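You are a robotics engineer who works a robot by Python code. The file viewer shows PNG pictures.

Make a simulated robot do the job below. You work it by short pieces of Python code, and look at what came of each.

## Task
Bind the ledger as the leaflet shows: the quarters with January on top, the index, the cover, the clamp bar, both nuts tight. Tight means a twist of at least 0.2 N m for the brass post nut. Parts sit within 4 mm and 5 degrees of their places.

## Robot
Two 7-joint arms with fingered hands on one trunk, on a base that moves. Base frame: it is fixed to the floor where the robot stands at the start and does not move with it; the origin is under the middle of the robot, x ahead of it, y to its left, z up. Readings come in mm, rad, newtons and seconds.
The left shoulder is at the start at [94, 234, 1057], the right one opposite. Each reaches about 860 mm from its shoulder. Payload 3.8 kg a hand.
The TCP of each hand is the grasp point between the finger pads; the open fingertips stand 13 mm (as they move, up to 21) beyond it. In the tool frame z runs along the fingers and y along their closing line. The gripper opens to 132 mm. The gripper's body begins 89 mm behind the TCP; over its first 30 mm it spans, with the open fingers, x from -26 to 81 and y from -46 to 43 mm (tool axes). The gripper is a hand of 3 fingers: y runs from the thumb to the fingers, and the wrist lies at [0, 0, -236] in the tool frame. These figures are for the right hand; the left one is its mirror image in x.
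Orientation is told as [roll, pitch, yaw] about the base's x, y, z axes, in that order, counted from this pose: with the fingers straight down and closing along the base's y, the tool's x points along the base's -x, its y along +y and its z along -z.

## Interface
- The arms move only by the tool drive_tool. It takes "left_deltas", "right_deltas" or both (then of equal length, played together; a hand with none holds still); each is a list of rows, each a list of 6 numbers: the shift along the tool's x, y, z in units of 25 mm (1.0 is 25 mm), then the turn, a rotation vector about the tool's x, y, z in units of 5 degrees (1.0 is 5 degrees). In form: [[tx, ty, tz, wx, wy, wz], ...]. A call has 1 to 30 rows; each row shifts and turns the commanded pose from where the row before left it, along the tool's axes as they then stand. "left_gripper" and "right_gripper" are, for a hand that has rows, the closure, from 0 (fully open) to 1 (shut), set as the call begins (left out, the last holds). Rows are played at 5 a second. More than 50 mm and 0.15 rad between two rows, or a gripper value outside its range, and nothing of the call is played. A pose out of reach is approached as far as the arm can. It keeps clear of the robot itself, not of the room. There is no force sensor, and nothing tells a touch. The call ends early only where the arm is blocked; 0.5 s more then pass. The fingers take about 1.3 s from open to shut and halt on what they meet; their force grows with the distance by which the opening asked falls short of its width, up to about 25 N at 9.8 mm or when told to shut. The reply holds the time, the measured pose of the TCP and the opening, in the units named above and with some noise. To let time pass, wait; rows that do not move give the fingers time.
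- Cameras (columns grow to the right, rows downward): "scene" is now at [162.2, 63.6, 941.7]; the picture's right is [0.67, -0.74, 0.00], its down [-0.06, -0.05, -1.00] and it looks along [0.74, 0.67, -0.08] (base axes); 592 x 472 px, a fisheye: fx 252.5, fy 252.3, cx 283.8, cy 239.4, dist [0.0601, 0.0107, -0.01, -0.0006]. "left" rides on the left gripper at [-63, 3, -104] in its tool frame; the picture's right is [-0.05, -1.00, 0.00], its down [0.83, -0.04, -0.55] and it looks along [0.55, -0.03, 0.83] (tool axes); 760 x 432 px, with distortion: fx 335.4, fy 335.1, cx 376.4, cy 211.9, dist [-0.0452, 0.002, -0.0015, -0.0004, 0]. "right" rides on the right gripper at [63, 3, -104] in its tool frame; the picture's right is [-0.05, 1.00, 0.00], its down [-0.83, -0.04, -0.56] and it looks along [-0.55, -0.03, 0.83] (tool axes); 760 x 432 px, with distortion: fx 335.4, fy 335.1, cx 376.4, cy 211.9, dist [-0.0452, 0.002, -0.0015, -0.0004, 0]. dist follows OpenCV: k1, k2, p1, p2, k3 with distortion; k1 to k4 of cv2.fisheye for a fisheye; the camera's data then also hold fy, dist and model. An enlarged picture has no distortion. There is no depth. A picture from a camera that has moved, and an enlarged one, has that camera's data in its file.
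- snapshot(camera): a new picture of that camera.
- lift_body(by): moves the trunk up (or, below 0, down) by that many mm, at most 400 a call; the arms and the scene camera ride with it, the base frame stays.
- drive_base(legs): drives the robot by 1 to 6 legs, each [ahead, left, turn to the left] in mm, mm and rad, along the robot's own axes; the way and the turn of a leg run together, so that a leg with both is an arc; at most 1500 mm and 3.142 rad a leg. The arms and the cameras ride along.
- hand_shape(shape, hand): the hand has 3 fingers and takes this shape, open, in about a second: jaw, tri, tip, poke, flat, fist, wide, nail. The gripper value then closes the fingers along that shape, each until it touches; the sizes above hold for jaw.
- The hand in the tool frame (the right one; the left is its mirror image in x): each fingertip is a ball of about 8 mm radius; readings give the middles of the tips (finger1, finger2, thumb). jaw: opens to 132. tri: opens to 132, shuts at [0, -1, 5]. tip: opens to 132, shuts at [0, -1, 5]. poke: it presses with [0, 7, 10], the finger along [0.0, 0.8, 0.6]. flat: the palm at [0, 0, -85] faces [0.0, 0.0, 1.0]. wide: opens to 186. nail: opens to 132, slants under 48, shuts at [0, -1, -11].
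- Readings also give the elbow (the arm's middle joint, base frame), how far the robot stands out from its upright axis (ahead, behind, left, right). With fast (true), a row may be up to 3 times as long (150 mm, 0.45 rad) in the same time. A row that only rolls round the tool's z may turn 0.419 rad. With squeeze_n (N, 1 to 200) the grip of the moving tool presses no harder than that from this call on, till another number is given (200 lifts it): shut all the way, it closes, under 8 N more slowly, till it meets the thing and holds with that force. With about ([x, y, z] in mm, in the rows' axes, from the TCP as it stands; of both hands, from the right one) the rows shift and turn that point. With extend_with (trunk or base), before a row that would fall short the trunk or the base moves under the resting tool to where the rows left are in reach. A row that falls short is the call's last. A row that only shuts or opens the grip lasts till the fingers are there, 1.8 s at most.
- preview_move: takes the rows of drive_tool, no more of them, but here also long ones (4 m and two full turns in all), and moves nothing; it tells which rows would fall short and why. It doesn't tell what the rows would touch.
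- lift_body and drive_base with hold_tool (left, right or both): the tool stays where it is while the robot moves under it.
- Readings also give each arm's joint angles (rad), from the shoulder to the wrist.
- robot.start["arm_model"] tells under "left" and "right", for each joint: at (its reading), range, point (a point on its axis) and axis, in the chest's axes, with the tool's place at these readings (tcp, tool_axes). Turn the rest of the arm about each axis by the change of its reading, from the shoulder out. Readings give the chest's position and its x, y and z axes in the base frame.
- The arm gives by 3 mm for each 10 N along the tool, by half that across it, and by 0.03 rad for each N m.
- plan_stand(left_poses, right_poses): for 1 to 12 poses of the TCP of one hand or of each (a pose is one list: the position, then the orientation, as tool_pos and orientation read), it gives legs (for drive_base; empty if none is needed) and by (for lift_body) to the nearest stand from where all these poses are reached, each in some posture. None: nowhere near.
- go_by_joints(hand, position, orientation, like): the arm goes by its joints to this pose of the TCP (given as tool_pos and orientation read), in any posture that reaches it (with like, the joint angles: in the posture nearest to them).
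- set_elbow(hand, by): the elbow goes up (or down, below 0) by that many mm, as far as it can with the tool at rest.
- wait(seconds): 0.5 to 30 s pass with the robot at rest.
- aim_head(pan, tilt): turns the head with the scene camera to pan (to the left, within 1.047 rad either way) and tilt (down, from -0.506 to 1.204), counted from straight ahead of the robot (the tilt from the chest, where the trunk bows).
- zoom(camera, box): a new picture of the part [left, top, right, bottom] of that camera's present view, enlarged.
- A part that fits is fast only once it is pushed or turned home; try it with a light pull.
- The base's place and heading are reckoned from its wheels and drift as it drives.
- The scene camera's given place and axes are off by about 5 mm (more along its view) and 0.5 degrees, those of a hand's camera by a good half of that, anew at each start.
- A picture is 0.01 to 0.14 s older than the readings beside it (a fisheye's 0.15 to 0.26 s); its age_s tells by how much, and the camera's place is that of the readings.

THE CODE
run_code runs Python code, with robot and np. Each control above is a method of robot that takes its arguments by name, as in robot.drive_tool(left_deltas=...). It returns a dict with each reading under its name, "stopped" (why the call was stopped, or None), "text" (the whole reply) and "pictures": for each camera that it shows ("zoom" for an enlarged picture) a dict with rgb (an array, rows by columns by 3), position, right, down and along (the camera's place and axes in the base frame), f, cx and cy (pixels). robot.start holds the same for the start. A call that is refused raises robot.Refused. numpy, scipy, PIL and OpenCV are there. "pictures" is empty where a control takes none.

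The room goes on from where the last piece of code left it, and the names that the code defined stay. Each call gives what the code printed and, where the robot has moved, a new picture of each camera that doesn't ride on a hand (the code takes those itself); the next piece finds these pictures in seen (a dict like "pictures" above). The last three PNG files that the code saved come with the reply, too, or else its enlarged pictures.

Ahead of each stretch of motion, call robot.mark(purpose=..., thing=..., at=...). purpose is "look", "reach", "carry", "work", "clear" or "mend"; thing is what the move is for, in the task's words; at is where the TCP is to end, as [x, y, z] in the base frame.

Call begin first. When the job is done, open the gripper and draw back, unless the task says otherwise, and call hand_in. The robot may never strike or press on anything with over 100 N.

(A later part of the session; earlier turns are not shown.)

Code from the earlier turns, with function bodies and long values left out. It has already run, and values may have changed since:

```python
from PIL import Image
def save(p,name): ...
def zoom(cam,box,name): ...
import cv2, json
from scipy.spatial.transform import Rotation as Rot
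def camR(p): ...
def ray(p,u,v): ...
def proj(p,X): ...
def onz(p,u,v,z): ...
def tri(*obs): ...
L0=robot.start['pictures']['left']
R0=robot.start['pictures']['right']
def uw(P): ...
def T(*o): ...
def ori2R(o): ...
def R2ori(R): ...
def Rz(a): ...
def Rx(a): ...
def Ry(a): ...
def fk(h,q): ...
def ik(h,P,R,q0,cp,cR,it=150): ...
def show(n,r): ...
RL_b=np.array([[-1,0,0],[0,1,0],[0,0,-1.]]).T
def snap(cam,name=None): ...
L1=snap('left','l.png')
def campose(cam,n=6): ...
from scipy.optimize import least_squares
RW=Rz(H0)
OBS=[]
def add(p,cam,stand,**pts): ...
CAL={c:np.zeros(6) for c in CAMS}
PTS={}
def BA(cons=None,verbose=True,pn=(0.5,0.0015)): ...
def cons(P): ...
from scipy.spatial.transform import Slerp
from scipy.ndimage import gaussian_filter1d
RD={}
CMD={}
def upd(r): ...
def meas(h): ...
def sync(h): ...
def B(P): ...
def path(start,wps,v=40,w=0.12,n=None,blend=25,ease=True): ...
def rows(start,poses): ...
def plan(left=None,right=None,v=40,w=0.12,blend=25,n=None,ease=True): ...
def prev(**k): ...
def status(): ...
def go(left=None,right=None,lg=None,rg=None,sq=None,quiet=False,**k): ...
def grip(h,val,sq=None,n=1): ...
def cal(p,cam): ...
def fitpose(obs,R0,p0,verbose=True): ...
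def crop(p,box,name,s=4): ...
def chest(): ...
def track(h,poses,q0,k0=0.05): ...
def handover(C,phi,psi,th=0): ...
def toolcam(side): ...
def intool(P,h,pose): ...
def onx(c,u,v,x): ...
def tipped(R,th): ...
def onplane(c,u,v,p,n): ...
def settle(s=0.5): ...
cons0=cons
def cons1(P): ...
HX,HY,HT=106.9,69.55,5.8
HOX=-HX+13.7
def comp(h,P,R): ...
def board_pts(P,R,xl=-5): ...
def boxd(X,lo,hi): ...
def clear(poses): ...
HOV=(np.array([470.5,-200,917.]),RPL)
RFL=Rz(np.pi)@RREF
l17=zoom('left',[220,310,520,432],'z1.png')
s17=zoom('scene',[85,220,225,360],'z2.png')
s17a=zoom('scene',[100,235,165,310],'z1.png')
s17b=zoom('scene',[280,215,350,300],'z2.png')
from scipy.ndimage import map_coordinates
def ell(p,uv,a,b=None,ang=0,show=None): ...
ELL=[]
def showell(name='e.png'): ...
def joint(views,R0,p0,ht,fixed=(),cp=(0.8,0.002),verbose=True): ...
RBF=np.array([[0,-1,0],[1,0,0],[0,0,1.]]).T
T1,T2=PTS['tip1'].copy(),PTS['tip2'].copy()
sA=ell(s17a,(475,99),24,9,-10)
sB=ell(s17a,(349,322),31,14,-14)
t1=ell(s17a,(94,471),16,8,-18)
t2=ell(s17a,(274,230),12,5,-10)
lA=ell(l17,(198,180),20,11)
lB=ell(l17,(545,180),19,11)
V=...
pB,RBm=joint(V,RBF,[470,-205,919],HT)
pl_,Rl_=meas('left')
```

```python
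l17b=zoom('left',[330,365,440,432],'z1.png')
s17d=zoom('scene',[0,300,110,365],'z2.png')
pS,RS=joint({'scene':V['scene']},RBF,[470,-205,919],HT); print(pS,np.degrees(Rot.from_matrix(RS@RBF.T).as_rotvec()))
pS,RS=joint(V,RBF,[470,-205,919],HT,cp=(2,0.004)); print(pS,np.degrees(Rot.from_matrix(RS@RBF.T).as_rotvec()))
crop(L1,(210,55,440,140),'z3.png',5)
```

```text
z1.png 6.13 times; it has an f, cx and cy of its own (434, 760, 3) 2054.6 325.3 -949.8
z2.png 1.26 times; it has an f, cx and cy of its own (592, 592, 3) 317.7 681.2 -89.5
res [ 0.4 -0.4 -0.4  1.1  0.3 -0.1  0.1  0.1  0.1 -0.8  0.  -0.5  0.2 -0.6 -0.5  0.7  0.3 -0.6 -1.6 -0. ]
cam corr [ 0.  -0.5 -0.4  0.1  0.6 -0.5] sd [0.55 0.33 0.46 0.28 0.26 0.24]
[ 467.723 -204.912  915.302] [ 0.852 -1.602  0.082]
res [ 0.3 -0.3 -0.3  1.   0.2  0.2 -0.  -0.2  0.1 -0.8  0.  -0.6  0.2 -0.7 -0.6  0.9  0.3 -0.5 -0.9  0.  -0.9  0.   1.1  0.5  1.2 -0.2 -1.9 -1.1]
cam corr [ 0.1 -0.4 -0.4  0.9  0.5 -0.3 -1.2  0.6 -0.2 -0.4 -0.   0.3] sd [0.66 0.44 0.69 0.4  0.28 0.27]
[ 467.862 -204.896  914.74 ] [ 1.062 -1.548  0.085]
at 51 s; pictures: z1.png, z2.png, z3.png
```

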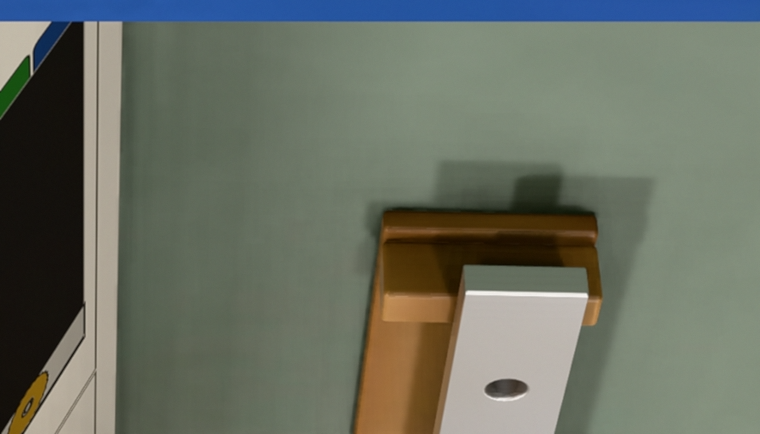

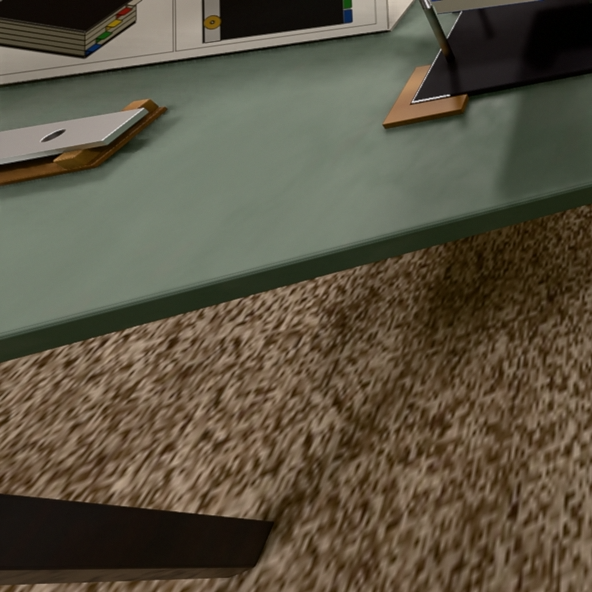

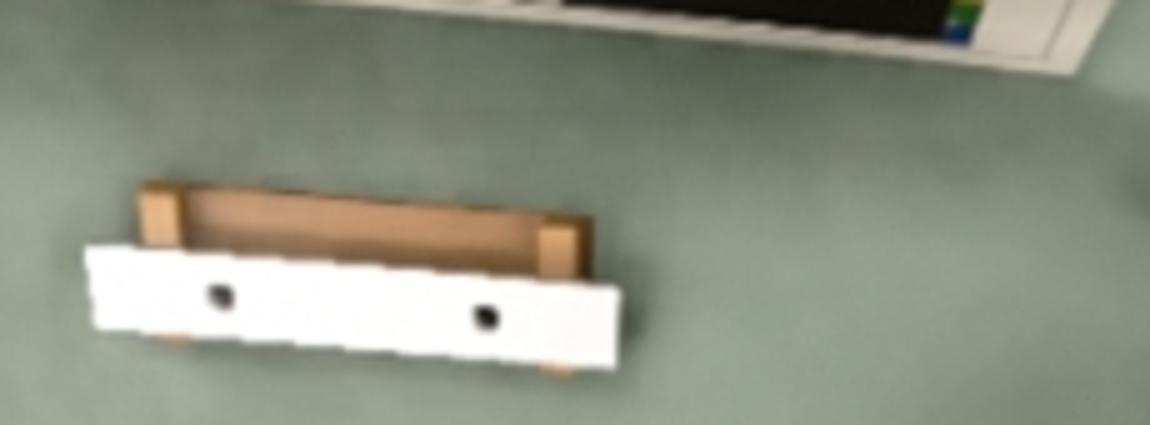

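```python
add(l17b,'left',1,barR=(506,388.5,2))
add(L1,'left',1,barR=(210+486.5/5-0.5,55+317/5-0.5,.5),barL=(210+221/5-0.5,55+296/5-0.5,.5))
add(s17d,'scene',1,barR=(54,136,1))
add(s17a,'scene',1,hA2=sA,hB2=sB,tip1=t1,tip2=t2,cA2=(448,25,2),cB2=(140,496,2))
add(s17b,'scene',1,cC2=(150,65,2))
add(s17,'scene',1,cC2x=(0,0)); OBS.pop()
add(s17,'scene',1,cNL=(140,545))
add(l17,'left',1,hA2=lA,hB2=lB,cA2=(30,221),cB2=(696,221))
def cons2(P):
    n=np.linalg.norm
    return np.r_[cons1(P),(n(P['hA2']-P['hB2'])-n(P['tip1']-P['tip2']))/.1,(n(P['cA2']-P['cB2'])-n(P['cA']-P['cB']))/.1,(n(P['hA2']+P['hB2']-P['cA2']-P['cB2'])-n(P['hA']+P['hB']-P['cA']-P['cB']))/.2]
BA(cons2,verbose=['tip1','tip2','hA2','hB2','cA2','cB2','barR'],pn=(0.7,0.002))
print(PTS['tip1']-PTS['hB2'],PTS['tip2']-PTS['hA2'])
print('joint',T1-(pB+RBm@[HOX,-35,HT]),T2-(pB+RBm@[HOX,35,HT]))
```

```text
scene [ 2.461 -0.031  1.271] [-0.263  0.341 -0.   ] sd [0.876 1.093 0.927] [0.102 0.142 0.1  ]
left [0.508 2.392 3.943] [0.352 0.108 0.119] sd [1.103 1.148 1.023] [0.146 0.152 0.133]
right [-0.378 -0.478  1.053] [-0.432 -0.032 -0.182] sd [1.041 1.102 1.14 ] [0.134 0.131 0.137]
base [ 0.756 -1.64  -4.43 ] rms 0.4545539018448992
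 outlier bTFf ('right', np.float64(287.9), np.float64(-122.1), np.float64(1192.4)) [-4.369 -1.467]
barR [416.9 151.9 840.3] [1.1 1.3 1.6]
cA2 [539.  -97.6 923.8] [0.9 1.  1.1]
cB2 [400.  -97.2 919.8] [0.8 0.9 1.1]
hA2 [ 504.6 -111.2  922.6] [0.9 0.9 1.1]
hB2 [ 434.9 -111.   920.4] [0.8 0.9 1.1]
tip1 [435.4 -70.1 898.8] [0.7 0.7 1.1]
tip2 [505.1 -70.1 898.8] [0.8 0.8 1.1]
[  0.525  40.991 -21.628] [  0.569  41.111 -23.809]
joint [  2.919  42.203 -23.076] [  2.876  42.102 -25.001]
at 51 s; pictures: none, as the robot has not moved
```

```python
def Vs(hx,hy,ht,ins,hs=35):
    ho=-hx+ins; m=(T1+T2)/2; u=(T2-T1)/np.linalg.norm(T2-T1)
    return {'scene':[(s17a,(ho,hs,ht),sA,.5,0),(s17a,(ho,-hs,ht),sB,.5,0),(s17a,m-u*hs,t1,.5,1),(s17a,m+u*hs,t2,.5,1),(s17a,(-hx,hy,ht),(447.5,24.5),1.5,0),(s17a,(-hx,-hy,ht),(139.5,495.5),1.5,0),(s17a,(-hx,-hy,-ht),(168.5,561.5),1.5,0),(s17b,(hx,hy,ht),(149.5,64.5),1.5,0),(s17b,(hx,-hy,-ht),(383.5,509.5),1.5,0)],
   'left':[(l17,(ho,hs,ht),lA,.4,0),(l17,(ho,-hs,ht),lB,.4,0),(l17,(-hx,hy,ht),(29.5,220.5),1,0),(l17,(-hx,-hy,ht),(695.5,220.5),1,0)]}
def jd(cp):
    def f(x):
        views=Vs(*x[18:22]); R=Rot.from_rotvec(x[3:6]*0.01).as_matrix()@RBF; r=[]
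        for i,cn in enumerate(views):
            e=x[6+6*i:12+6*i]
            for pic,m,uv,sg,isw in views[cn]:
                c=dict(cal(pic,cn)); Rc=Rot.from_rotvec(e[3:]*cp[1]).as_matrix()@camR(c); c['position']=c['position']+e[:3]*cp[0]; c['right'],c['down'],c['along']=Rc.T
                r+=list((proj(c,np.array(m,float) if isw else R@np.array(m,float)+x[:3])[0]-uv)/sg)
        return np.r_[r,x[6:18]]
    s=least_squares(f,np.r_[468,-205,915,np.zeros(15),107,70,5.8,13.7]); x=s.x; sd=np.sqrt(np.diag(np.linalg.inv(s.jac.T@s.jac))); R=Rot.from_rotvec(x[3:6]*0.01).as_matrix()@RBF
    print(s.fun.round(1)); print('dims',x[18:],sd[18:],'pose',x[:3],sd[:3],np.degrees(x[3:6]*.01)); print('offset',(T1+T2)/2-(x[:3]+R@[-x[18]+x[21],0,x[20]]))
    return x,R
T1,T2=PTS['tip1'].copy(),PTS['tip2'].copy()
x,RBm=jd((1,0.002)); _=jd((4,0.006))
```

```text
[-0.1  0.5  0.  -0.3 -0.1  0.4  0.3 -0.5  0.4 -0.9 -0.4  0.   0.2  0.2 -0.3  0.4  0.2 -0.3 -0.1 -0.2  0.4  0.3 -0.1  0.4 -0.6 -0.7 -0.7 -0.4  0.  -0.1  0.2
 -0.5  0.1 -0.4 -0.1 -0.1 -0.4 -0. ]
dims [107.797  70.101   5.906  13.905] [0.33  0.148 0.13  0.134] pose [ 469.847 -205.003  914.499] [0.642 0.301 0.476] [ 0.717 -1.69  -0.023]
offset [  0.592  41.113 -22.777]
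[-0.1  0.4  0.1 -0.2 -0.   0.1  0.  -0.1  0.3 -1.  -0.4  0.1  0.2  0.1 -0.1  0.3  0.  -0.2 -0.1 -0.3  0.2  0.4  0.1  0.4 -0.4 -0.5 -0.3 -0.2  0.1  0.   0.1
 -0.1 -0.1 -0.2  0.  -0.1 -0.4 -0.2]
dims [107.921  70.123   5.9    13.929] [0.468 0.16  0.132 0.154] pose [ 469.621 -205.332  914.676] [1.21  0.755 1.121] [ 0.732 -1.713 -0.009]
offset [  0.843  41.343 -22.974]
at 51 s; pictures: none, as the robot has not moved
```

```python
HX,HY,HT=107.9,70.05,5.95; HOX=-HX+13.9
pB=x[:3]+[-0.1,-0.1,0]
pl_,Rl_=meas('left'); INH=(Rl_.T@(pB-pl_),Rl_.T@RBm); print('in hand',INH[0],np.degrees(Rot.from_matrix(INH[1]@RL_b).as_rotvec()))
def seat(zmid,d=(0,0),tilt=0):
    u=T2-T1; Rb_=Rz(np.arctan2(u[1],u[0]))@Rx(np.radians(tilt))@RBF; m=(T1+T2)/2
    c=np.array([m[0]+d[0],m[1]+d[1],zmid])-Rb_@[HOX,0,0]
    R=Rb_@INH[1].T; return c-R@INH[0],R
def holeerr():
    p,R=meas('left'); c=p+R@INH[0]; Rb_=R@INH[1]
    print('hole-post',(c+Rb_@[HOX,-35,-HT]-T1).round(2),(c+Rb_@[HOX,35,-HT]-T2).round(2),'tilt',np.degrees(Rot.from_matrix(Rb_@RBF.T).as_rotvec()).round(2))
go(left=[comp('left',*seat(898.8+HT+4))],v=14); settle(); holeerr()
s18=zoom('scene',[70,225,180,365],'z1.png'); l18=zoom('left',[220,310,520,432],'z2.png')
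```

```text
in hand [-3.605 -1.732  4.908] [-1.807  0.769  0.355]
t 52.5
left [ 471.2 -160.   913. ] err [ 0.1 -1.1  1.8] [-0.27  0.08  0.11] open 130.3 q [1.438, 0.545, -1.105, 1.511, -1.74, 1.656, -1.955]
right [ 479.8 -625.5 1003.7] err [ 1.3 -0.5  3.7] [0.11 0.29 0.21] open 26.5 q [1.785, 1.55, -1.714, 1.583, 1.874, -1.393, 1.941]
hole-post [-0.49  0.56  3.27] [-0.18  0.29  3.32] tilt [-0.1  -0.03 -0.26]
z1.png 3.11 times; it has an f, cx and cy of its own (592, 592, 3) 784.7 920.8 55.9
z2.png 2.45 times; it has an f, cx and cy of its own (434, 760, 3) 823.1 396.0 -167.1
at 53 s; pictures: scene, z1.png, z2.png
```

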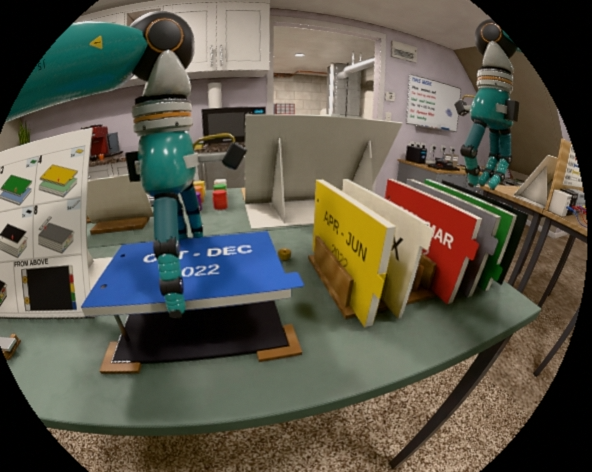

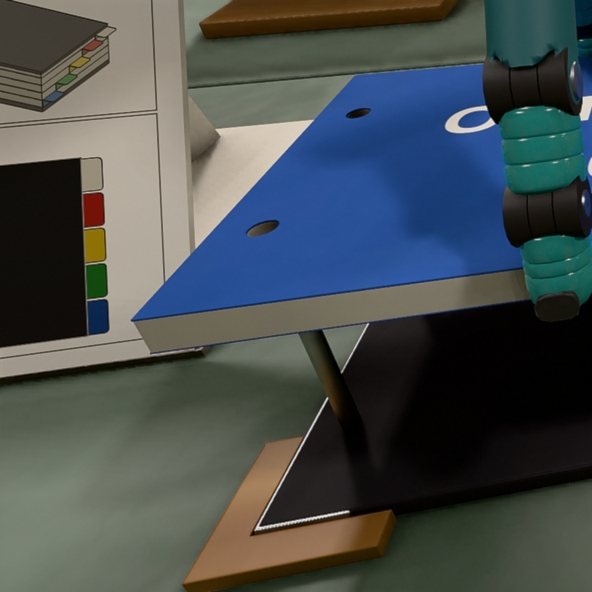

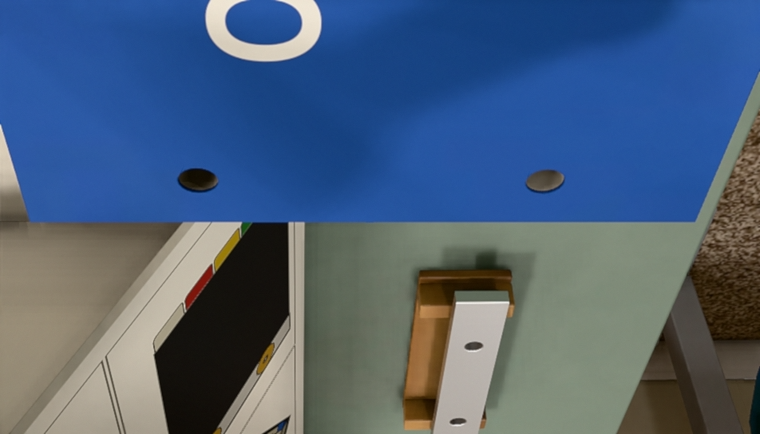

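```python
c=cal(s18,'scene'); print('pred',proj(c,[T1+[0,0,15.2],T2+[0,0,15.2],T1-[0,0,71]]),ell(s18,(262,228),17,7,-14),ell(s18,(358,113),13,5,-10)); ELL.clear()
go(left=[comp('left',*seat(898.8+HT-6))],v=5); settle(); holeerr()
l19=zoom('left',[220,310,520,432],'z2.png'); print(ell(l19,(198,180),20,11),ell(l19,(545,180),19,11)); ELL.clear()
s19=zoom('scene',[70,225,180,365],'z1.png')
```

```text
pred [[264.673 227.696]
 [359.081 113.593]
 [354.574 425.964]] (262.0713806152344, 227.72552490234375) (357.923828125, 112.64013671875)
t 54.1
left [ 470.7 -161.3  904.2] err [-1.1 -1.9  2.5] [-0.13  0.16 -0.06] open 130.3 q [1.429, 0.536, -1.117, 1.503, -1.754, 1.642, -1.958]
right [ 479.8 -625.7 1003.7] err [ 1.3 -0.7  3.7] [0.11 0.29 0.21] open 26.5 q [1.785, 1.548, -1.714, 1.583, 1.874, -1.393, 1.941]
hole-post [-1.24 -0.56 -5.06] [-0.92 -0.77 -4.87] tilt [ 0.25 -0.15 -0.21]
z2.png 2.45 times; it has an f, cx and cy of its own (434, 760, 3) 823.1 396.0 -167.1
(201.54566955566406, 176.07107543945312) (539.2072143554688, 177.8791046142578)
z1.png 3.11 times; it has an f, cx and cy of its own (592, 592, 3) 784.7 920.8 55.9
at 55 s; pictures: scene, z2.png, z1.png
```

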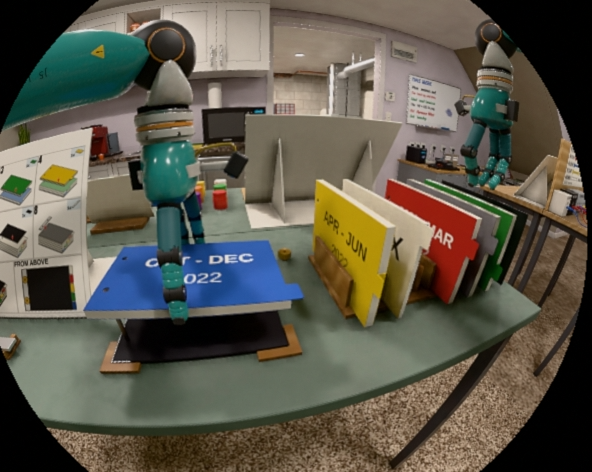

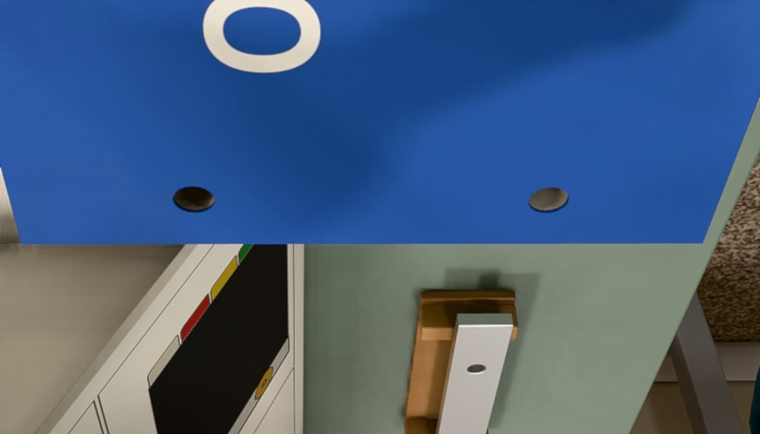

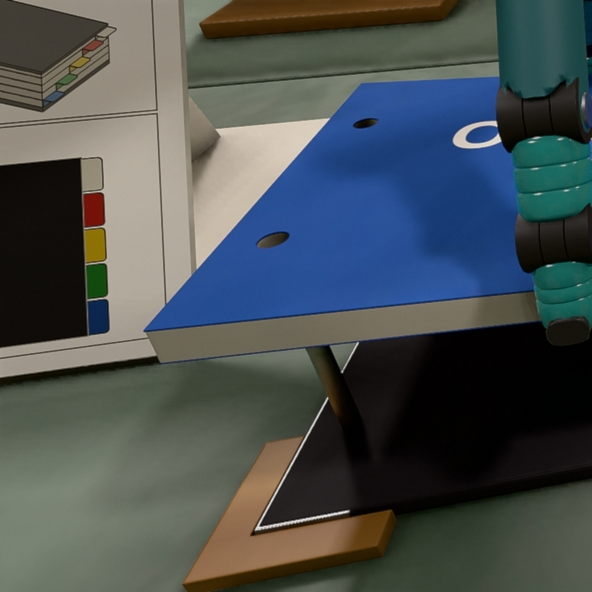

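```python
s19a=zoom('scene',[80,250,145,345],'z1.png')
c=cal(s19a,'scene'); pr_=proj(c,[T1+[0,0,12],T2+[0,0,12],T1-[0,0,71],PTS['cNL']]); print(pr_)
hB_=ell(s19a,pr_[0],25,11,-14); hA_=ell(s19a,pr_[1],19,7,-10)
lA_=ell(l19,(194,198),20,12); lB_=ell(l19,(548,198),19,12); showell()
print(onz(c,*hB_,898.8+11.9)-T1,onz(c,*hA_,898.8+11.9)-T2)
cl=cal(l19,'left'); print(onz(cl,*lB_,898.8+11.9)-T1,onz(cl,*lA_,898.8+11.9)-T2)
print(tri((c,*hB_),(cl,*lB_))[0]-T1,tri((c,*hA_),(cl,*lA_))[0]-T2)
```

```text
z1.png 4.71 times; it has an f, cx and cy of its own (592, 592, 3) 1188.8 1275.4 -54.7
[[287.73  218.167]
 [428.756  43.576]
 [417.972 505.666]
 [272.754 661.072]]
[-1.314 -0.313 11.895] [-1.769 -1.599 11.905]
[ 1.404 -3.981 11.895] [-0.367 -3.431 11.905]
[0.423 0.451 9.964] [ 0.161 -0.779 10.58 ]
at 55 s; pictures: z1.png, e.png
```

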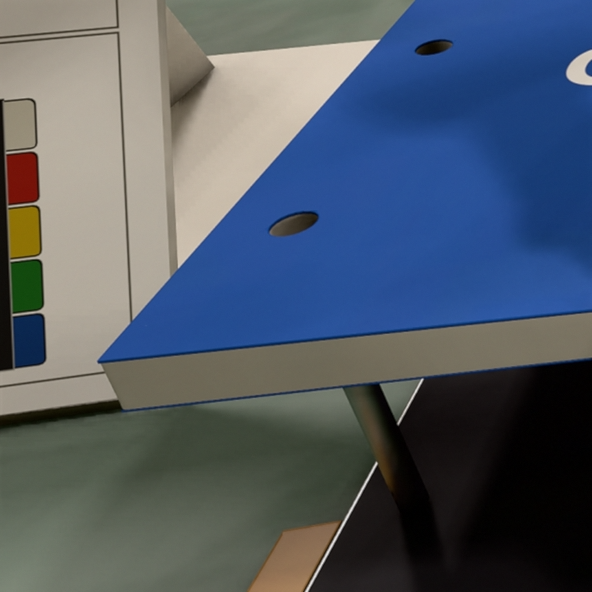

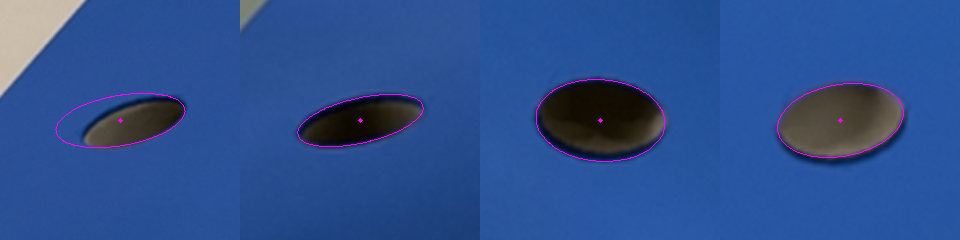

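```python
hB_=ell(s19a,(293.5,223),25,11,-14)
s19b=zoom('scene',[255,230,320,320],'z2.png'); s19c=zoom('scene',[95,310,160,378],'z1.png')
print(onz(c,*hB_,898.8+11.9)-T1,tri((c,*hB_),(cl,*lB_))[0]-T1); showell()
```

```text
z2.png 6.37 times; it has an f, cx and cy of its own (592, 592, 3) 1608.5 271.4 60.4
z1.png 5.24 times; it has an f, cx and cy of its own (592, 592, 3) 1323.6 1302.8 -385.7
[-1.85  -1.697 11.895] [ 0.499 -0.332  9.952]
at 55 s; pictures: z2.png, z1.png, e.png
```

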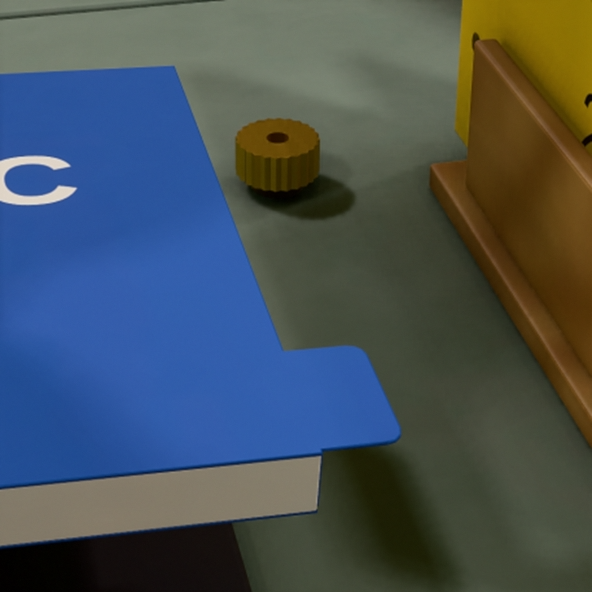

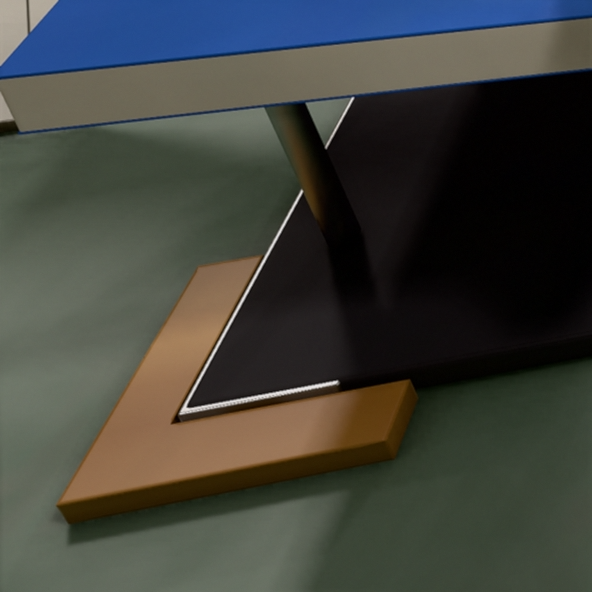

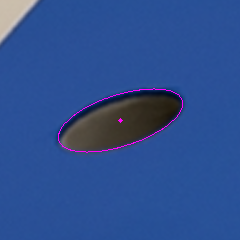

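```python
print(proj(cal(s19c,'scene'),[PTS['cNL'],PTS['bNL'],T1*[1,1,0]+[0,0,885],T1*[1,1,0]+[0,0,860]]), proj(cal(s17,'scene'),[PTS['cNL']]))
V={'scene':[(s19a,(HOX,35,HT),hA_,.5,0),(s19a,(HOX,-35,HT),hB_,.5,0),(s19a,(-HX,-HY,HT),(98.5,361.5),1.5,0),(s19a,(-HX,-HY,-HT),(124,411),1.5,0),(s19b,(HX,HY,HT),(174.5,66),1.5,0),(s19b,(HX,-HY,-HT),(317,512),1.5,0),(s19,(-HX,HY,HT),(362,83),1,0)],
   'left':[(l19,(HOX,35,HT),lA_,.4,0),(l19,(HOX,-35,HT),lB_,.4,0),(l19,(-HX,HY,HT),(21.5,243.5),1,0),(l19,(-HX,-HY,HT),(701.5,242.5),1,0)]}
pB,RBm=joint(V,RBF,[470,-165,905],HT,cp=(0.6,0.001))
print(pB,np.degrees(Rot.from_matrix(RBm@RBF.T).as_rotvec()))
print('hole bottom - tip',pB+RBm@[HOX,-35,-HT]-T1,pB+RBm@[HOX,35,-HT]-T2)
pl_,Rl_=meas('left'); print('in hand',Rl_.T@(pB-pl_),np.degrees(Rot.from_matrix(Rl_.T@RBm@RL_b).as_rotvec()),RD['left_fingertips'])
```

```text
[[186.462 411.234]
 [ 61.498 504.587]
 [252.764  27.656]
 [296.721 124.688]] [[139.679 545.686]]
res [ 0.5 -0.1  1.   0.4 -0.8 -0.3 -1.1  0.5 -1.2 -0.5 -0.8  0.1 -1.  -0.6  0.  -0.6  0.   0.9 -0.8  0.2  0.8 -0.9]
cam corr [ 0.3  1.1 -1.4 -0.   0.2  0.5 -0.3 -1.1  1.4  0.1  0.3 -0.1] sd [0.47 0.56 0.62 0.2  0.16 0.18]
[ 470.311 -163.559  897.755] [ 3.055 -0.162 -0.024]
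hole bottom - tip [-0.083  0.699 -2.08 ] [ 0.235  0.71  -1.874]
in hand [-2.386 -0.223  6.476] [-1.826  3.573  0.133] [[-12.4, 74.2, 5.1], [13.3, 74.3, 4.3], [0.3, -78.0, 3.2]]
at 55 s; pictures: none, as the robot has not moved
```

```python
def nudge(h,d,n=2,rot=None):
    p,R=CMD[h]; return go(**{h:[(p+np.array(d,float),R if rot is None else Rot.from_rotvec(np.radians(rot)).as_matrix()@R)]},n=n,ease=False,quiet=True)
def lholes(ref=(180,180),name='z2.png'):
    l=robot.zoom(camera='left',box=[220,310,520,432])['pictures']['zoom']; save(l,name); return l
nudge('left',[1.2,0.6,0]); settle(); holeerr()
l20=lholes(); s20=zoom('scene',[80,250,145,345],'z1.png')
```

```text
hole-post [ 0.69  0.15 -7.9 ] [ 1.01 -0.06 -7.92] tilt [-0.04  0.02 -0.21]
z1.png 4.71 times; it has an f, cx and cy of its own (592, 592, 3) 1188.8 1275.4 -54.7
at 56 s; pictures: scene, z2.png, z1.png
```

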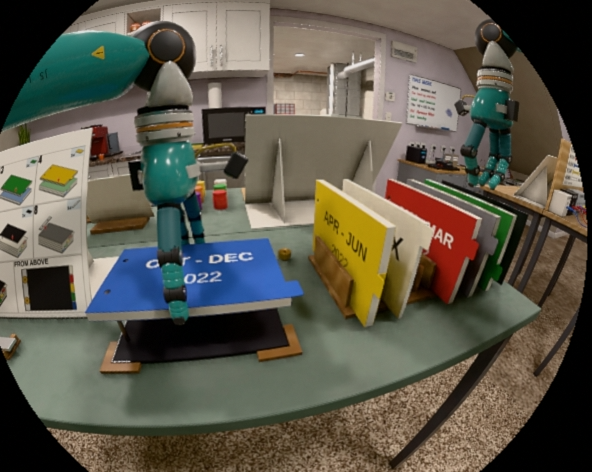

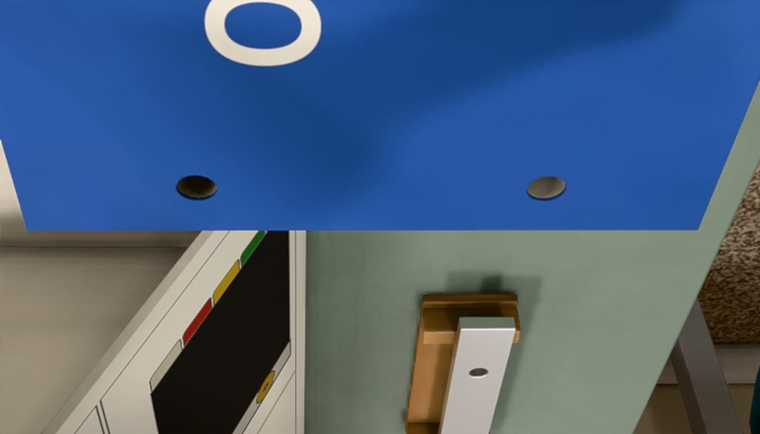

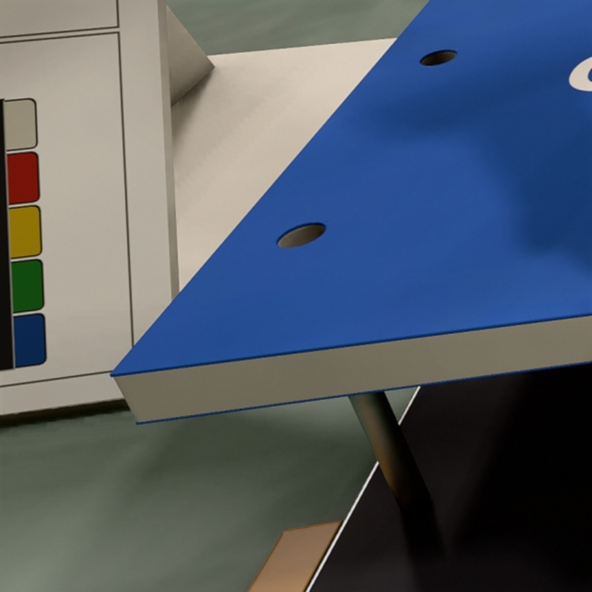

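```python
nudge('left',[-0.3,0,-20],n=4); settle(); holeerr()
l21=lholes(); s21=zoom('scene',[80,250,165,365],'z1.png')
```

```text
hole-post [  2.38   2.05 -26.15] [  2.69   1.98 -26.1 ] tilt [ 0.02 -0.03 -0.09]
z1.png 3.78 times; it has an f, cx and cy of its own (592, 592, 3) 954.6 1049.6 -43.0
at 57 s; pictures: scene, z2.png, z1.png
```

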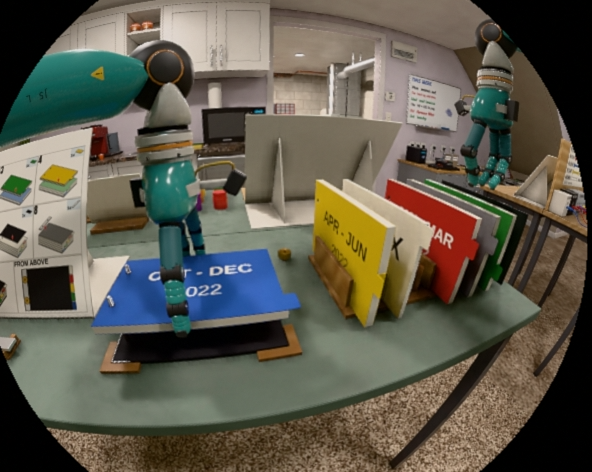

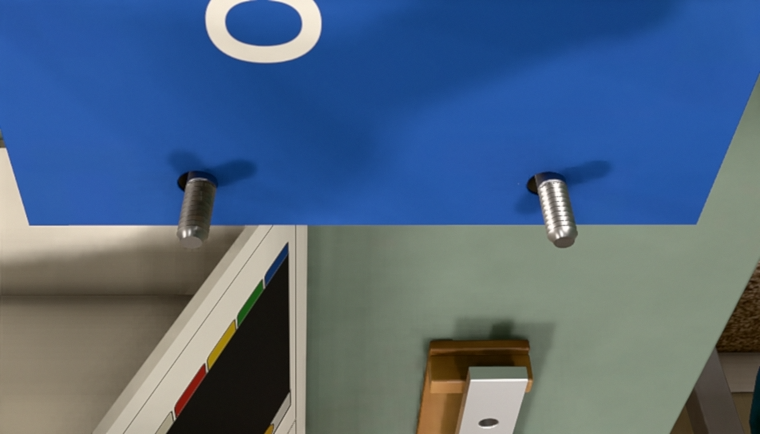

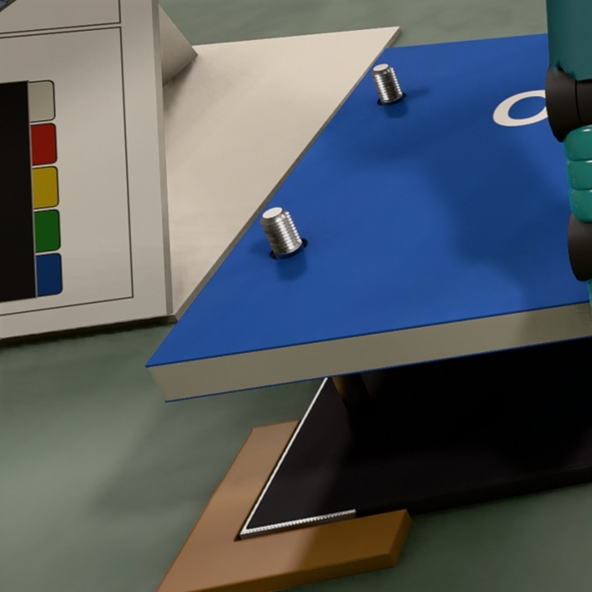

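```python
l21a=zoom('left',[270,340,330,420],'z1.png'); l21b=zoom('left',[415,340,475,420],'z2.png')
print(proj(cal(l21a,'left'),[T2]),proj(cal(l21b,'left'),[T1]),proj(cal(s21,'scene'),[T1,T2]))
status()
```

```text
z1.png 5.15 times; it has an f, cx and cy of its own (434, 760, 3) 1727.6 781.0 -666.4
z2.png 5.15 times; it has an f, cx and cy of its own (434, 760, 3) 1727.6 19.4 -666.4
[[346.828 208.523]] [[376.463 207.546]] [[273.235 213.978]
 [381.176  68.569]]
left [ 474.5 -158.4  883.4] err [1.8 0.4 1.7] [-0.13  0.05  0.05] open 130.3 q [1.403, 0.531, -1.136, 1.482, -1.777, 1.609, -1.977]
right [ 479.8 -625.7 1003.7] err [ 1.3 -0.7  3.7] [0.11 0.29 0.21] open 26.5 q [1.785, 1.548, -1.714, 1.583, 1.874, -1.393, 1.941]
at 57 s; pictures: z1.png, z2.png
```

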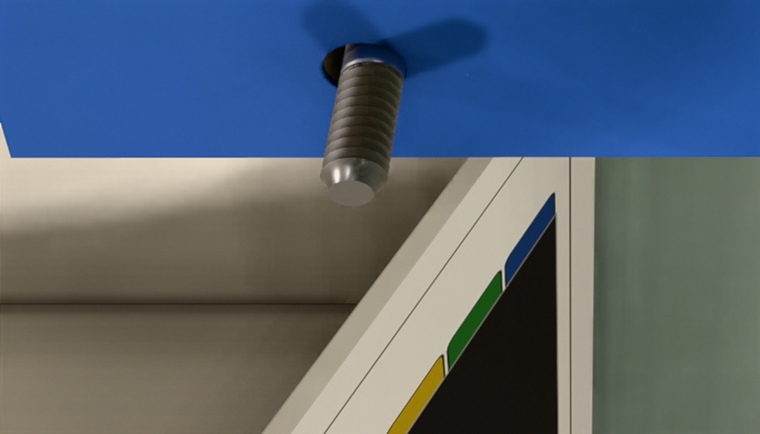

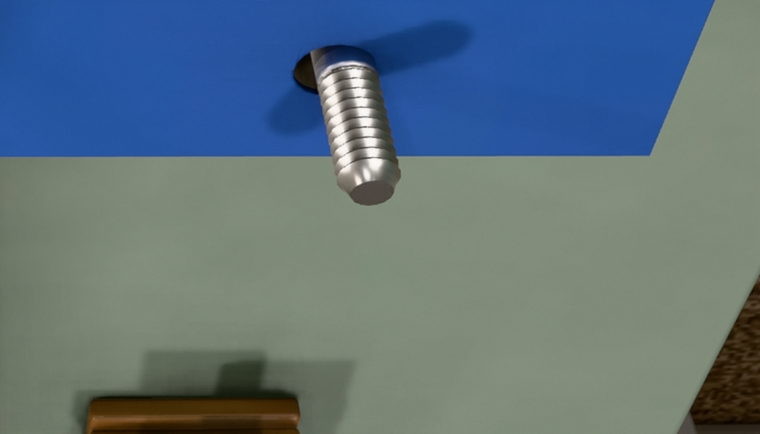

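```python
add(l21a,'left',1,tip2=(349.3,192.7,1.2),hA3=(364,64.5,2)); add(l21b,'left',1,tip1=(372.2,191.7,1.2),hB3=(334.5,70,2))
add(s21,'scene',1,tip1=(273,213),tip2=(380.5,67.5),hB3=(288,247.5,1.5),hA3=(390.5,98,1.5),cNL=(244,531,1.5))
add(s19c,'scene',1,cNL=(183.5,414,2),bNL=(57.5,505.5,2))
add(s19b,'scene',1,nutR=(277.5,137,1.5))
def cons3(P):
    n=np.linalg.norm
    r=[(n(P['tip1']-P['tip2'])-70)/.1,(n(P['hA']-P['hB'])-70)/.1,(n(P['hA2']-P['hB2'])-70)/.1,(n(P['hA3']-P['hB3'])-70)/.1,(n(P['cA']-P['cB'])-140.1)/.2,(n(P['cA2']-P['cB2'])-140.1)/.2,(n(P['cA']-P['cC'])-215.8)/.5]
    return np.r_[cons0(P),r]
BA(cons3,verbose=['tip1','tip2','hA2','hB2','hA3','hB3','barR','cNL','gTNf','nutR'],pn=(0.7,0.002))
cl=cal(l21a,'left'); print(onz(cl,349.3,192.7,PTS['tip2'][2]),onz(cal(l21b,'left'),372.2,191.7,PTS['tip2'][2]))
print(cl['position'],meas('left')[1].T@(cl['position']-meas('left')[0]))
```

```text
scene [2.66  0.409 1.055] [-0.254  0.335  0.028] sd [0.855 1.011 0.78 ] [0.097 0.136 0.094]
left [0.624 2.029 3.225] [0.299 0.063 0.123] sd [0.88  1.044 0.823] [0.141 0.133 0.126]
right [-0.802 -0.636  1.193] [-0.422 -0.01  -0.168] sd [0.977 1.075 1.038] [0.133 0.13  0.13 ]
base [ 0.979 -1.852 -4.337] rms 0.43776350538541464
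 outlier bTFf ('right', np.float64(287.9), np.float64(-122.1), np.float64(1192.4)) [-4.281 -1.434]
barR [417.  152.6 840. ] [1.1 1.1 1.5]
cNL [400.9 -56.2 827.3] [0.7 0.7 1. ]
gTNf [ 401.6 -619.9  968.5] [1.3 1.6 1.1]
hA2 [ 504.8 -111.   922.1] [0.8 0.8 1. ]
hA3 [506.3 -69.4 885.5] [0.7 1.  1.1]
hB2 [ 434.8 -110.9  920. ] [0.8 0.8 1. ]
hB3 [436.3 -69.4 885.8] [0.7 0.8 1.1]
nutR [ 609.3 -314.3  837.7] [1.2 1.  1.2]
tip1 [435.4 -69.9 898.3] [0.7 0.7 1. ]
tip2 [505.3 -69.9 898.3] [0.7 0.7 1. ]
[505.116 -71.36  898.311] [435.815 -71.4   898.311]
[ 478.695 -217.44   985.527] [ -60.39     0.737 -101.422]
at 57 s; pictures: none, as the robot has not moved
```

```python
p,R=meas('left')
print(R.T@(RW.T@np.array(l21a['position'])-p)); print((R.T@RW.T@camR(l21a)).T); print(RD['left_tool_pos'],RD['left_orientation'],l21a['position'])
c=p+R@INH[0]; Rb_=R@INH[1]
print(proj(cal(l21a,'left'),c+Rb_@[HOX,35,HT]),proj(cal(l21b,'left'),c+Rb_@[HOX,-35,HT]),c+Rb_@[HOX,35,HT])
print(camR(l21a).T@camR(l21a), CAL['left'])
```

```text
[ -63.831    1.546 -102.976]
[[-0.053 -0.999 -0.001]
 [ 0.831 -0.044 -0.555]
 [ 0.555 -0.03   0.832]]
[453.5, 211.2, 883.4] [-0.031, -0.013, -0.808] [500.1 169.3 987.1]
[[348.469  73.487]] [[316.844  76.089]] [507.812 -68.126 884.596]
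[[ 1. -0. -0.]
 [-0.  1.  0.]
 [-0.  0.  1.]] [0.624 2.029 3.225 0.005 0.001 0.002]
at 57 s; pictures: none, as the robot has not moved
```

```python
T1,T2=PTS['tip1'].copy(),PTS['tip2'].copy()
CT={}
for h,P0 in(('left',L0),('right',R0)):
    Rt=ori2R(robot.start[h+'_orientation']); CT[h]=(np.array([-63. if h=='left' else 63.,3,-104]),Rt.T@camR(P0))
def measc(h,P=None):
    P=P or robot.snapshot(camera=h)['pictures'][h]
    R=RW.T@camR(P)@CT[h][1].T; return RW.T@np.array(P['position'],float)-R@CT[h][0],R
def cmpm(h):
    a,b=meas(h),measc(h); print(h,'cam',b[0].round(1),'read-cam',(a[0]-b[0]).round(1),np.degrees(Rot.from_matrix(a[1]@b[1].T).as_rotvec()).round(2),'cam-cmd',(b[0]-CMD[h][0]).round(1),np.degrees(Rot.from_matrix(b[1]@CMD[h][1].T).as_rotvec()).round(2))
cmpm('left'); cmpm('right')
p,R=CMD['left']; go(left=[(p+[-0.9,-0.5,-46.5],R)],v=8); settle(); cmpm('left')
l22=lholes(); s22=zoom('scene',[90,255,310,385],'z1.png')
```

```text
left cam [ 472.9 -159.   882.6] read-cam [1.7 0.6 0.8] [-0.16 -0.07 -0.06] cam-cmd [ 0.1 -0.2  0.9] [0.03 0.12 0.11]
right cam [ 479.5 -625.9 1003.4] read-cam [0.4 0.2 0.3] [0.02 0.02 0.01] cam-cmd [ 1.  -0.9  3.4] [0.09 0.26 0.19]
t 59.5
left [ 472.9 -161.9  837.4] err [ 1.  -2.7  2.2] [-0.19  0.16 -0.06] open 130.3 q [1.347, 0.494, -1.185, 1.431, -1.831, 1.536, -2.0]
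right [ 479.3 -624.6 1003.2] err [0.8 0.4 3.2] [0.11 0.29 0.21] open 26.5 q [1.784, 1.548, -1.714, 1.581, 1.876, -1.393, 1.941]
left cam [ 472.2 -161.   837.6] read-cam [ 0.6 -0.9 -0.2] [-0.12 -0.07 -0.04] cam-cmd [ 0.4 -1.7  2.4] [-0.18  0.23 -0.02]
z1.png 2.04 times; it has an f, cx and cy of its own (592, 592, 3) 515.0 532.9 79.4
at 60 s; pictures: scene, z2.png, z1.png
```

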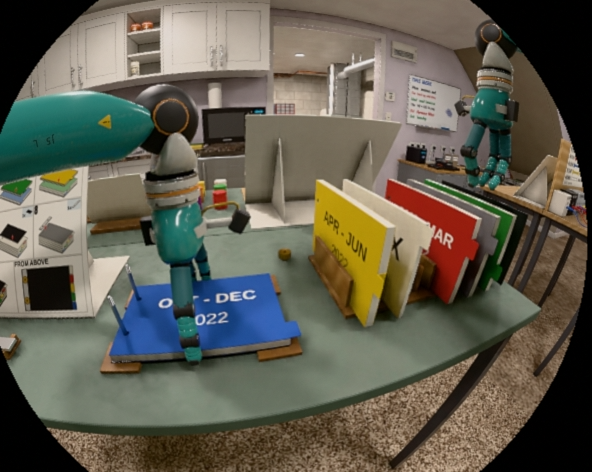

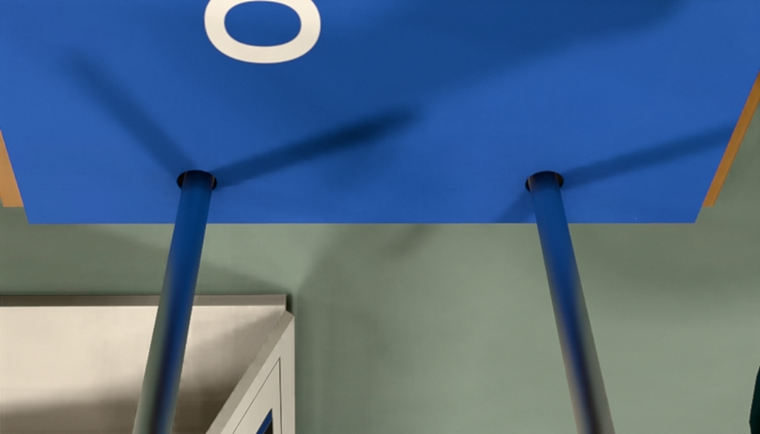

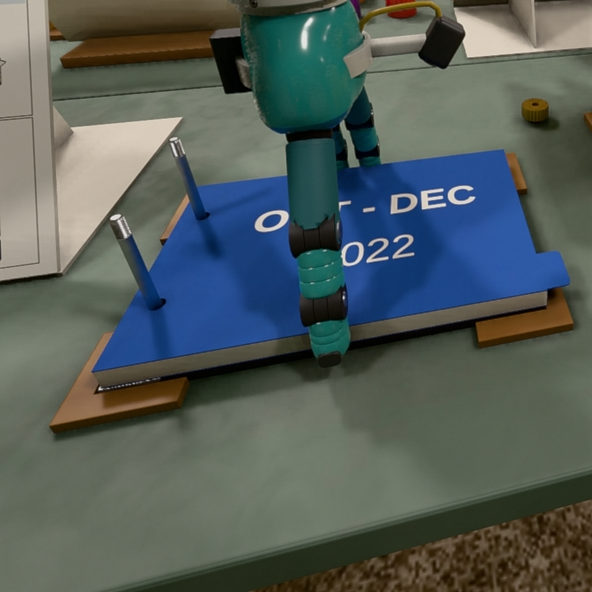

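```python
def compc(h,P,R):
    p,Rm=measc(h); return (np.array(P,float)-(p-CMD[h][0]), (CMD[h][1]@Rm.T)@R)
rz=zoom('right',[240,0,540,300],'z1.png'); c=cal(rz,'right')
print(proj(c,[PTS[n] for n in('gTNf','gTNb','eTNf','eTNb','kTN')]), proj(c,[[520,-619.9,968.7],[520,-631.5,968.7]]))
status()
```

```text
z1.png 1.41 times; it has an f, cx and cy of its own (434, 760, 3) 473.6 359.6 307.5
[[358.512 402.68 ]
 [385.407 402.196]
 [236.937 406.999]
 [263.181 405.999]
 [492.894 397.433]] [[336.932  83.889]
 [380.897  81.66 ]]
left [ 472.9 -161.9  837.4] err [ 1.  -2.7  2.2] [-0.31  0.16 -0.06] open 130.3 q [1.347, 0.494, -1.185, 1.431, -1.831, 1.536, -2.0]
right [ 479.  -624.5 1003.1] err [0.5 0.5 3.1] [0.11 0.52 0.21] open 26.5 q [1.785, 1.548, -1.714, 1.583, 1.874, -1.393, 1.941]
at 60 s; pictures: z1.png
```

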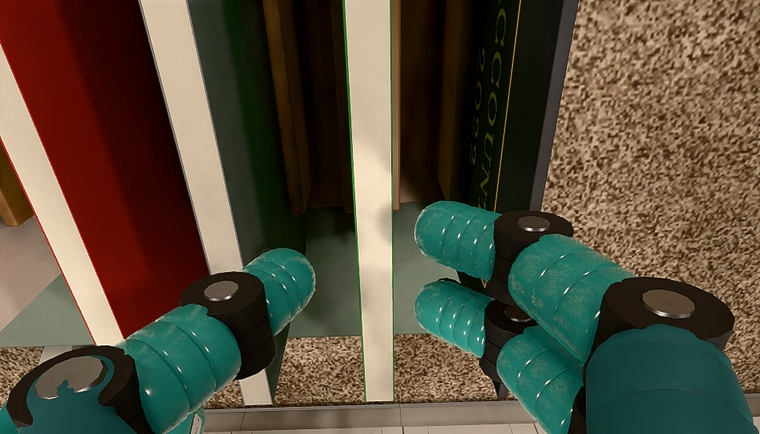

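```python
for uv in [(345,20),(391,20),(365,402),(394,402),(561,5),(578,5),(530,205),(541,205),(146,5),(188,5),(243,405),(270,404)]: print(uv,onz(c,*uv,969).round(1))
add(rz,'right',1,gTNf=(365,402),gTNb=(394,402),eTNf=(243,405),eTNb=(270,404))
print(measc('right')[0],RD['right_fingertips'])
```

```text
(345, 20) [ 534.3 -622.9  969. ]
(391, 20) [ 533.8 -634.3  969. ]
(365, 402) [ 402.3 -622.5  969. ]
(394, 402) [ 401.8 -634.2  969. ]
(561, 5) [ 535.  -675.4  969. ]
(578, 5) [ 534.8 -679.5  969. ]
(530, 205) [ 483.8 -675.8  969. ]
(541, 205) [ 483.7 -679.2  969. ]
(146, 5) [ 539.7 -574.9  969. ]
(188, 5) [ 539.2 -585.1  969. ]
(243, 405) [ 402.8 -573.   969. ]
(270, 404) [ 402.9 -584.   969. ]
[ 478.225 -625.237 1002.715] [[11.6, 20.3, 5.0], [-11.9, 20.4, 4.7], [-0.2, -22.2, 4.4]]
at 60 s; pictures: none, as the robot has not moved
```

```python
XR,YR,XL=30,54,-5
HR,HL,Rb=handover((480,-330,1094),0,22,15)
_,HLp,Rbp=handover((479,-330,1093),0,22,17)
PL=(HLp[0]+Rbp[:,2]*60,HLp[1])
def left_back(z=930):
    p,R=CMD['left']; sl=Slerp([0,1],Rot.from_matrix([R,PL[1]]))
    return [(np.array([p[0],p[1],max(z,p[2]+45)]),R),(np.array([472,-205,1030.]),sl(0.45).as_matrix()),PL]
robot.mark(purpose='clear',thing='the OCT-DEC quarter',at=B(PL[0]))
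grip('left',0.12)
GP=np.array([480,-628,953.])
pR=CMD['right'][0]; tR=compc('right',GP,RFL)
wl=left_back(900)
prev(left=wl,right=[(tR[0]+[0,0,35],tR[1]),tR],w=0.12,v=35)
robot.mark(purpose='reach',thing='the JUL-SEP quarter',at=B(GP))
go(left=wl,right=[(tR[0]+[0,0,35],tR[1]),tR],rg=0.845,w=0.12,v=35)
cmpm('right'); cmpm('left'); R23=snap('right','r.png')
s23=zoom('scene',[90,255,310,385],'z1.png')
```

```text
left opening 163.8 [[-11.8, 89.9, -4.8], [12.3, 89.6, -5.1], [-0.1, -91.3, -6.0]] None
19 rows: every row is in reach
left fingertips at the last pose, as now bent (base frame): [[525.0, 135.0, 1182.0], [534.0, 155.0, 1175.0], [507.0, 97.0, 1006.0]]
right fingertips at the last pose, as now bent (base frame): [[802.0, -133.0, 946.0], [785.0, -150.0, 946.0], [764.0, -110.0, 947.0]]
t 65.6
left [ 463.4 -272.3 1093.1] err [2.4 0.3 1.6] [-0.33 -0.24  0.16] open 163.8 q [0.979, 0.784, -0.885, 2.046, -2.297, 0.213, -2.534]
right [ 479.1 -627.3  951.3] err [ 0.  -1.   1.9] [0.05 0.26 0.1 ] open 20.7 q [1.681, 1.524, -1.731, 1.597, 1.838, -1.267, 1.958]
right cam [ 477.9 -628.3  951.3] read-cam [ 1.2  1.  -0. ] [0.13 0.02 0.  ] cam-cmd [-1.2 -2.   1.9] [-0.08  0.24  0.1 ]
left cam [ 462.7 -270.8 1092.6] read-cam [ 0.6 -1.5  0.5] [-0.01 -0.03 -0.35] cam-cmd [1.8 1.8 1. ] [-0.32 -0.21  0.51]
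z1.png 2.04 times; it has an f, cx and cy of its own (592, 592, 3) 515.0 532.9 79.4
at 66 s; pictures: scene, r.png, z1.png
```

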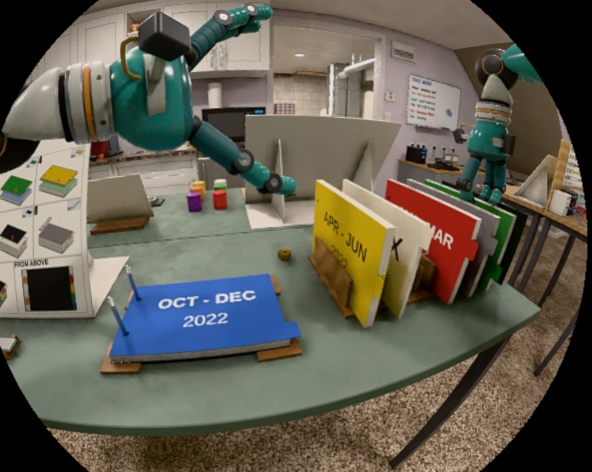

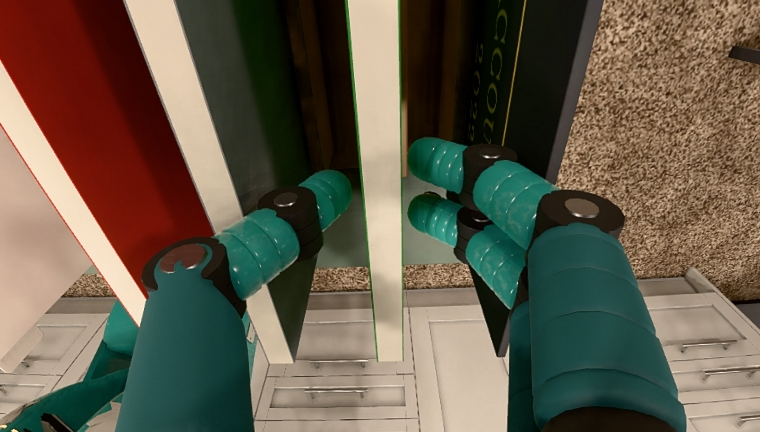

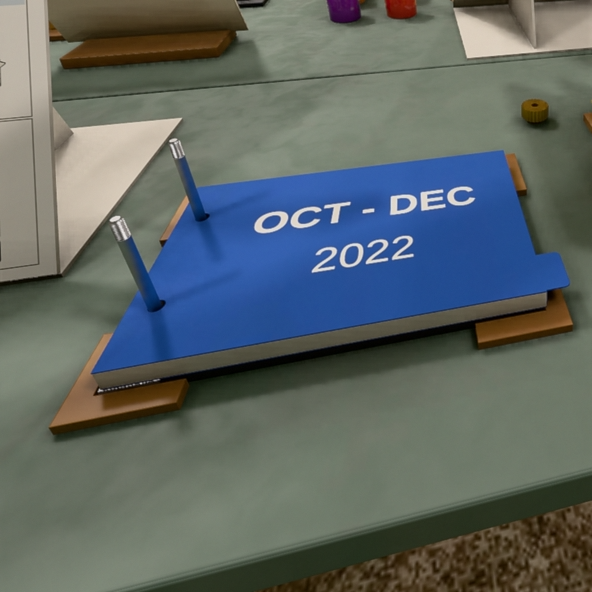

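```python
p0,R0_=CMD['right']; GT=tipped(R0_,-13)
w1=[(p0+[0,0,48],GT),(p0+[-18,0,192],GT)]
HRc=(HR[0]+[0,0,-1],HR[1])
prev(right=w1+[HRc],v=22,w=0.06,blend=20)
grip('right',1.0); R24=snap('right')
robot.mark(purpose='carry',thing='the JUL-SEP quarter',at=B(HR[0]))
go(right=w1[:1],v=12,w=0.06)
R25=snap('right','r.png'); print(RD['right_fingertips'])
ims=[crop(P,(350,330,420,390),'t.png',6) for P in (R24,R25)]
W_=Image.new('RGB',(420*2,360)); [W_.paste(im,(420*i,0)) for i,im in enumerate(ims)]; W_.save('t.png')
```

```text
26 rows: every row is in reach
right fingertips at the last pose, as now bent (base frame): [[590.0, 78.0, 1146.0], [581.0, 57.0, 1153.0], [552.0, 84.0, 1150.0]]
right opening 8.6 [[11.6, 11.8, 5.7], [-12.5, 11.8, 4.7], [0.2, -11.9, 2.8]] None
t 69.3
left [ 463.5 -272.4 1092.8] err [2.6 0.1 1.3] [-0.32 -0.11  0.25] open 163.8 q [0.979, 0.784, -0.885, 2.046, -2.297, 0.216, -2.534]
right [ 477.8 -626.5  999.3] err [-1.3 -0.2  1.9] [-0.34  0.1  -0.04] open 8.6 q [1.745, 1.382, -1.705, 1.332, 1.957, -1.609, 1.854]
[[11.6, 11.8, 5.7], [-12.5, 11.8, 4.7], [0.2, -11.9, 2.8]]
at 69 s; pictures: scene, r.png, t.png
```

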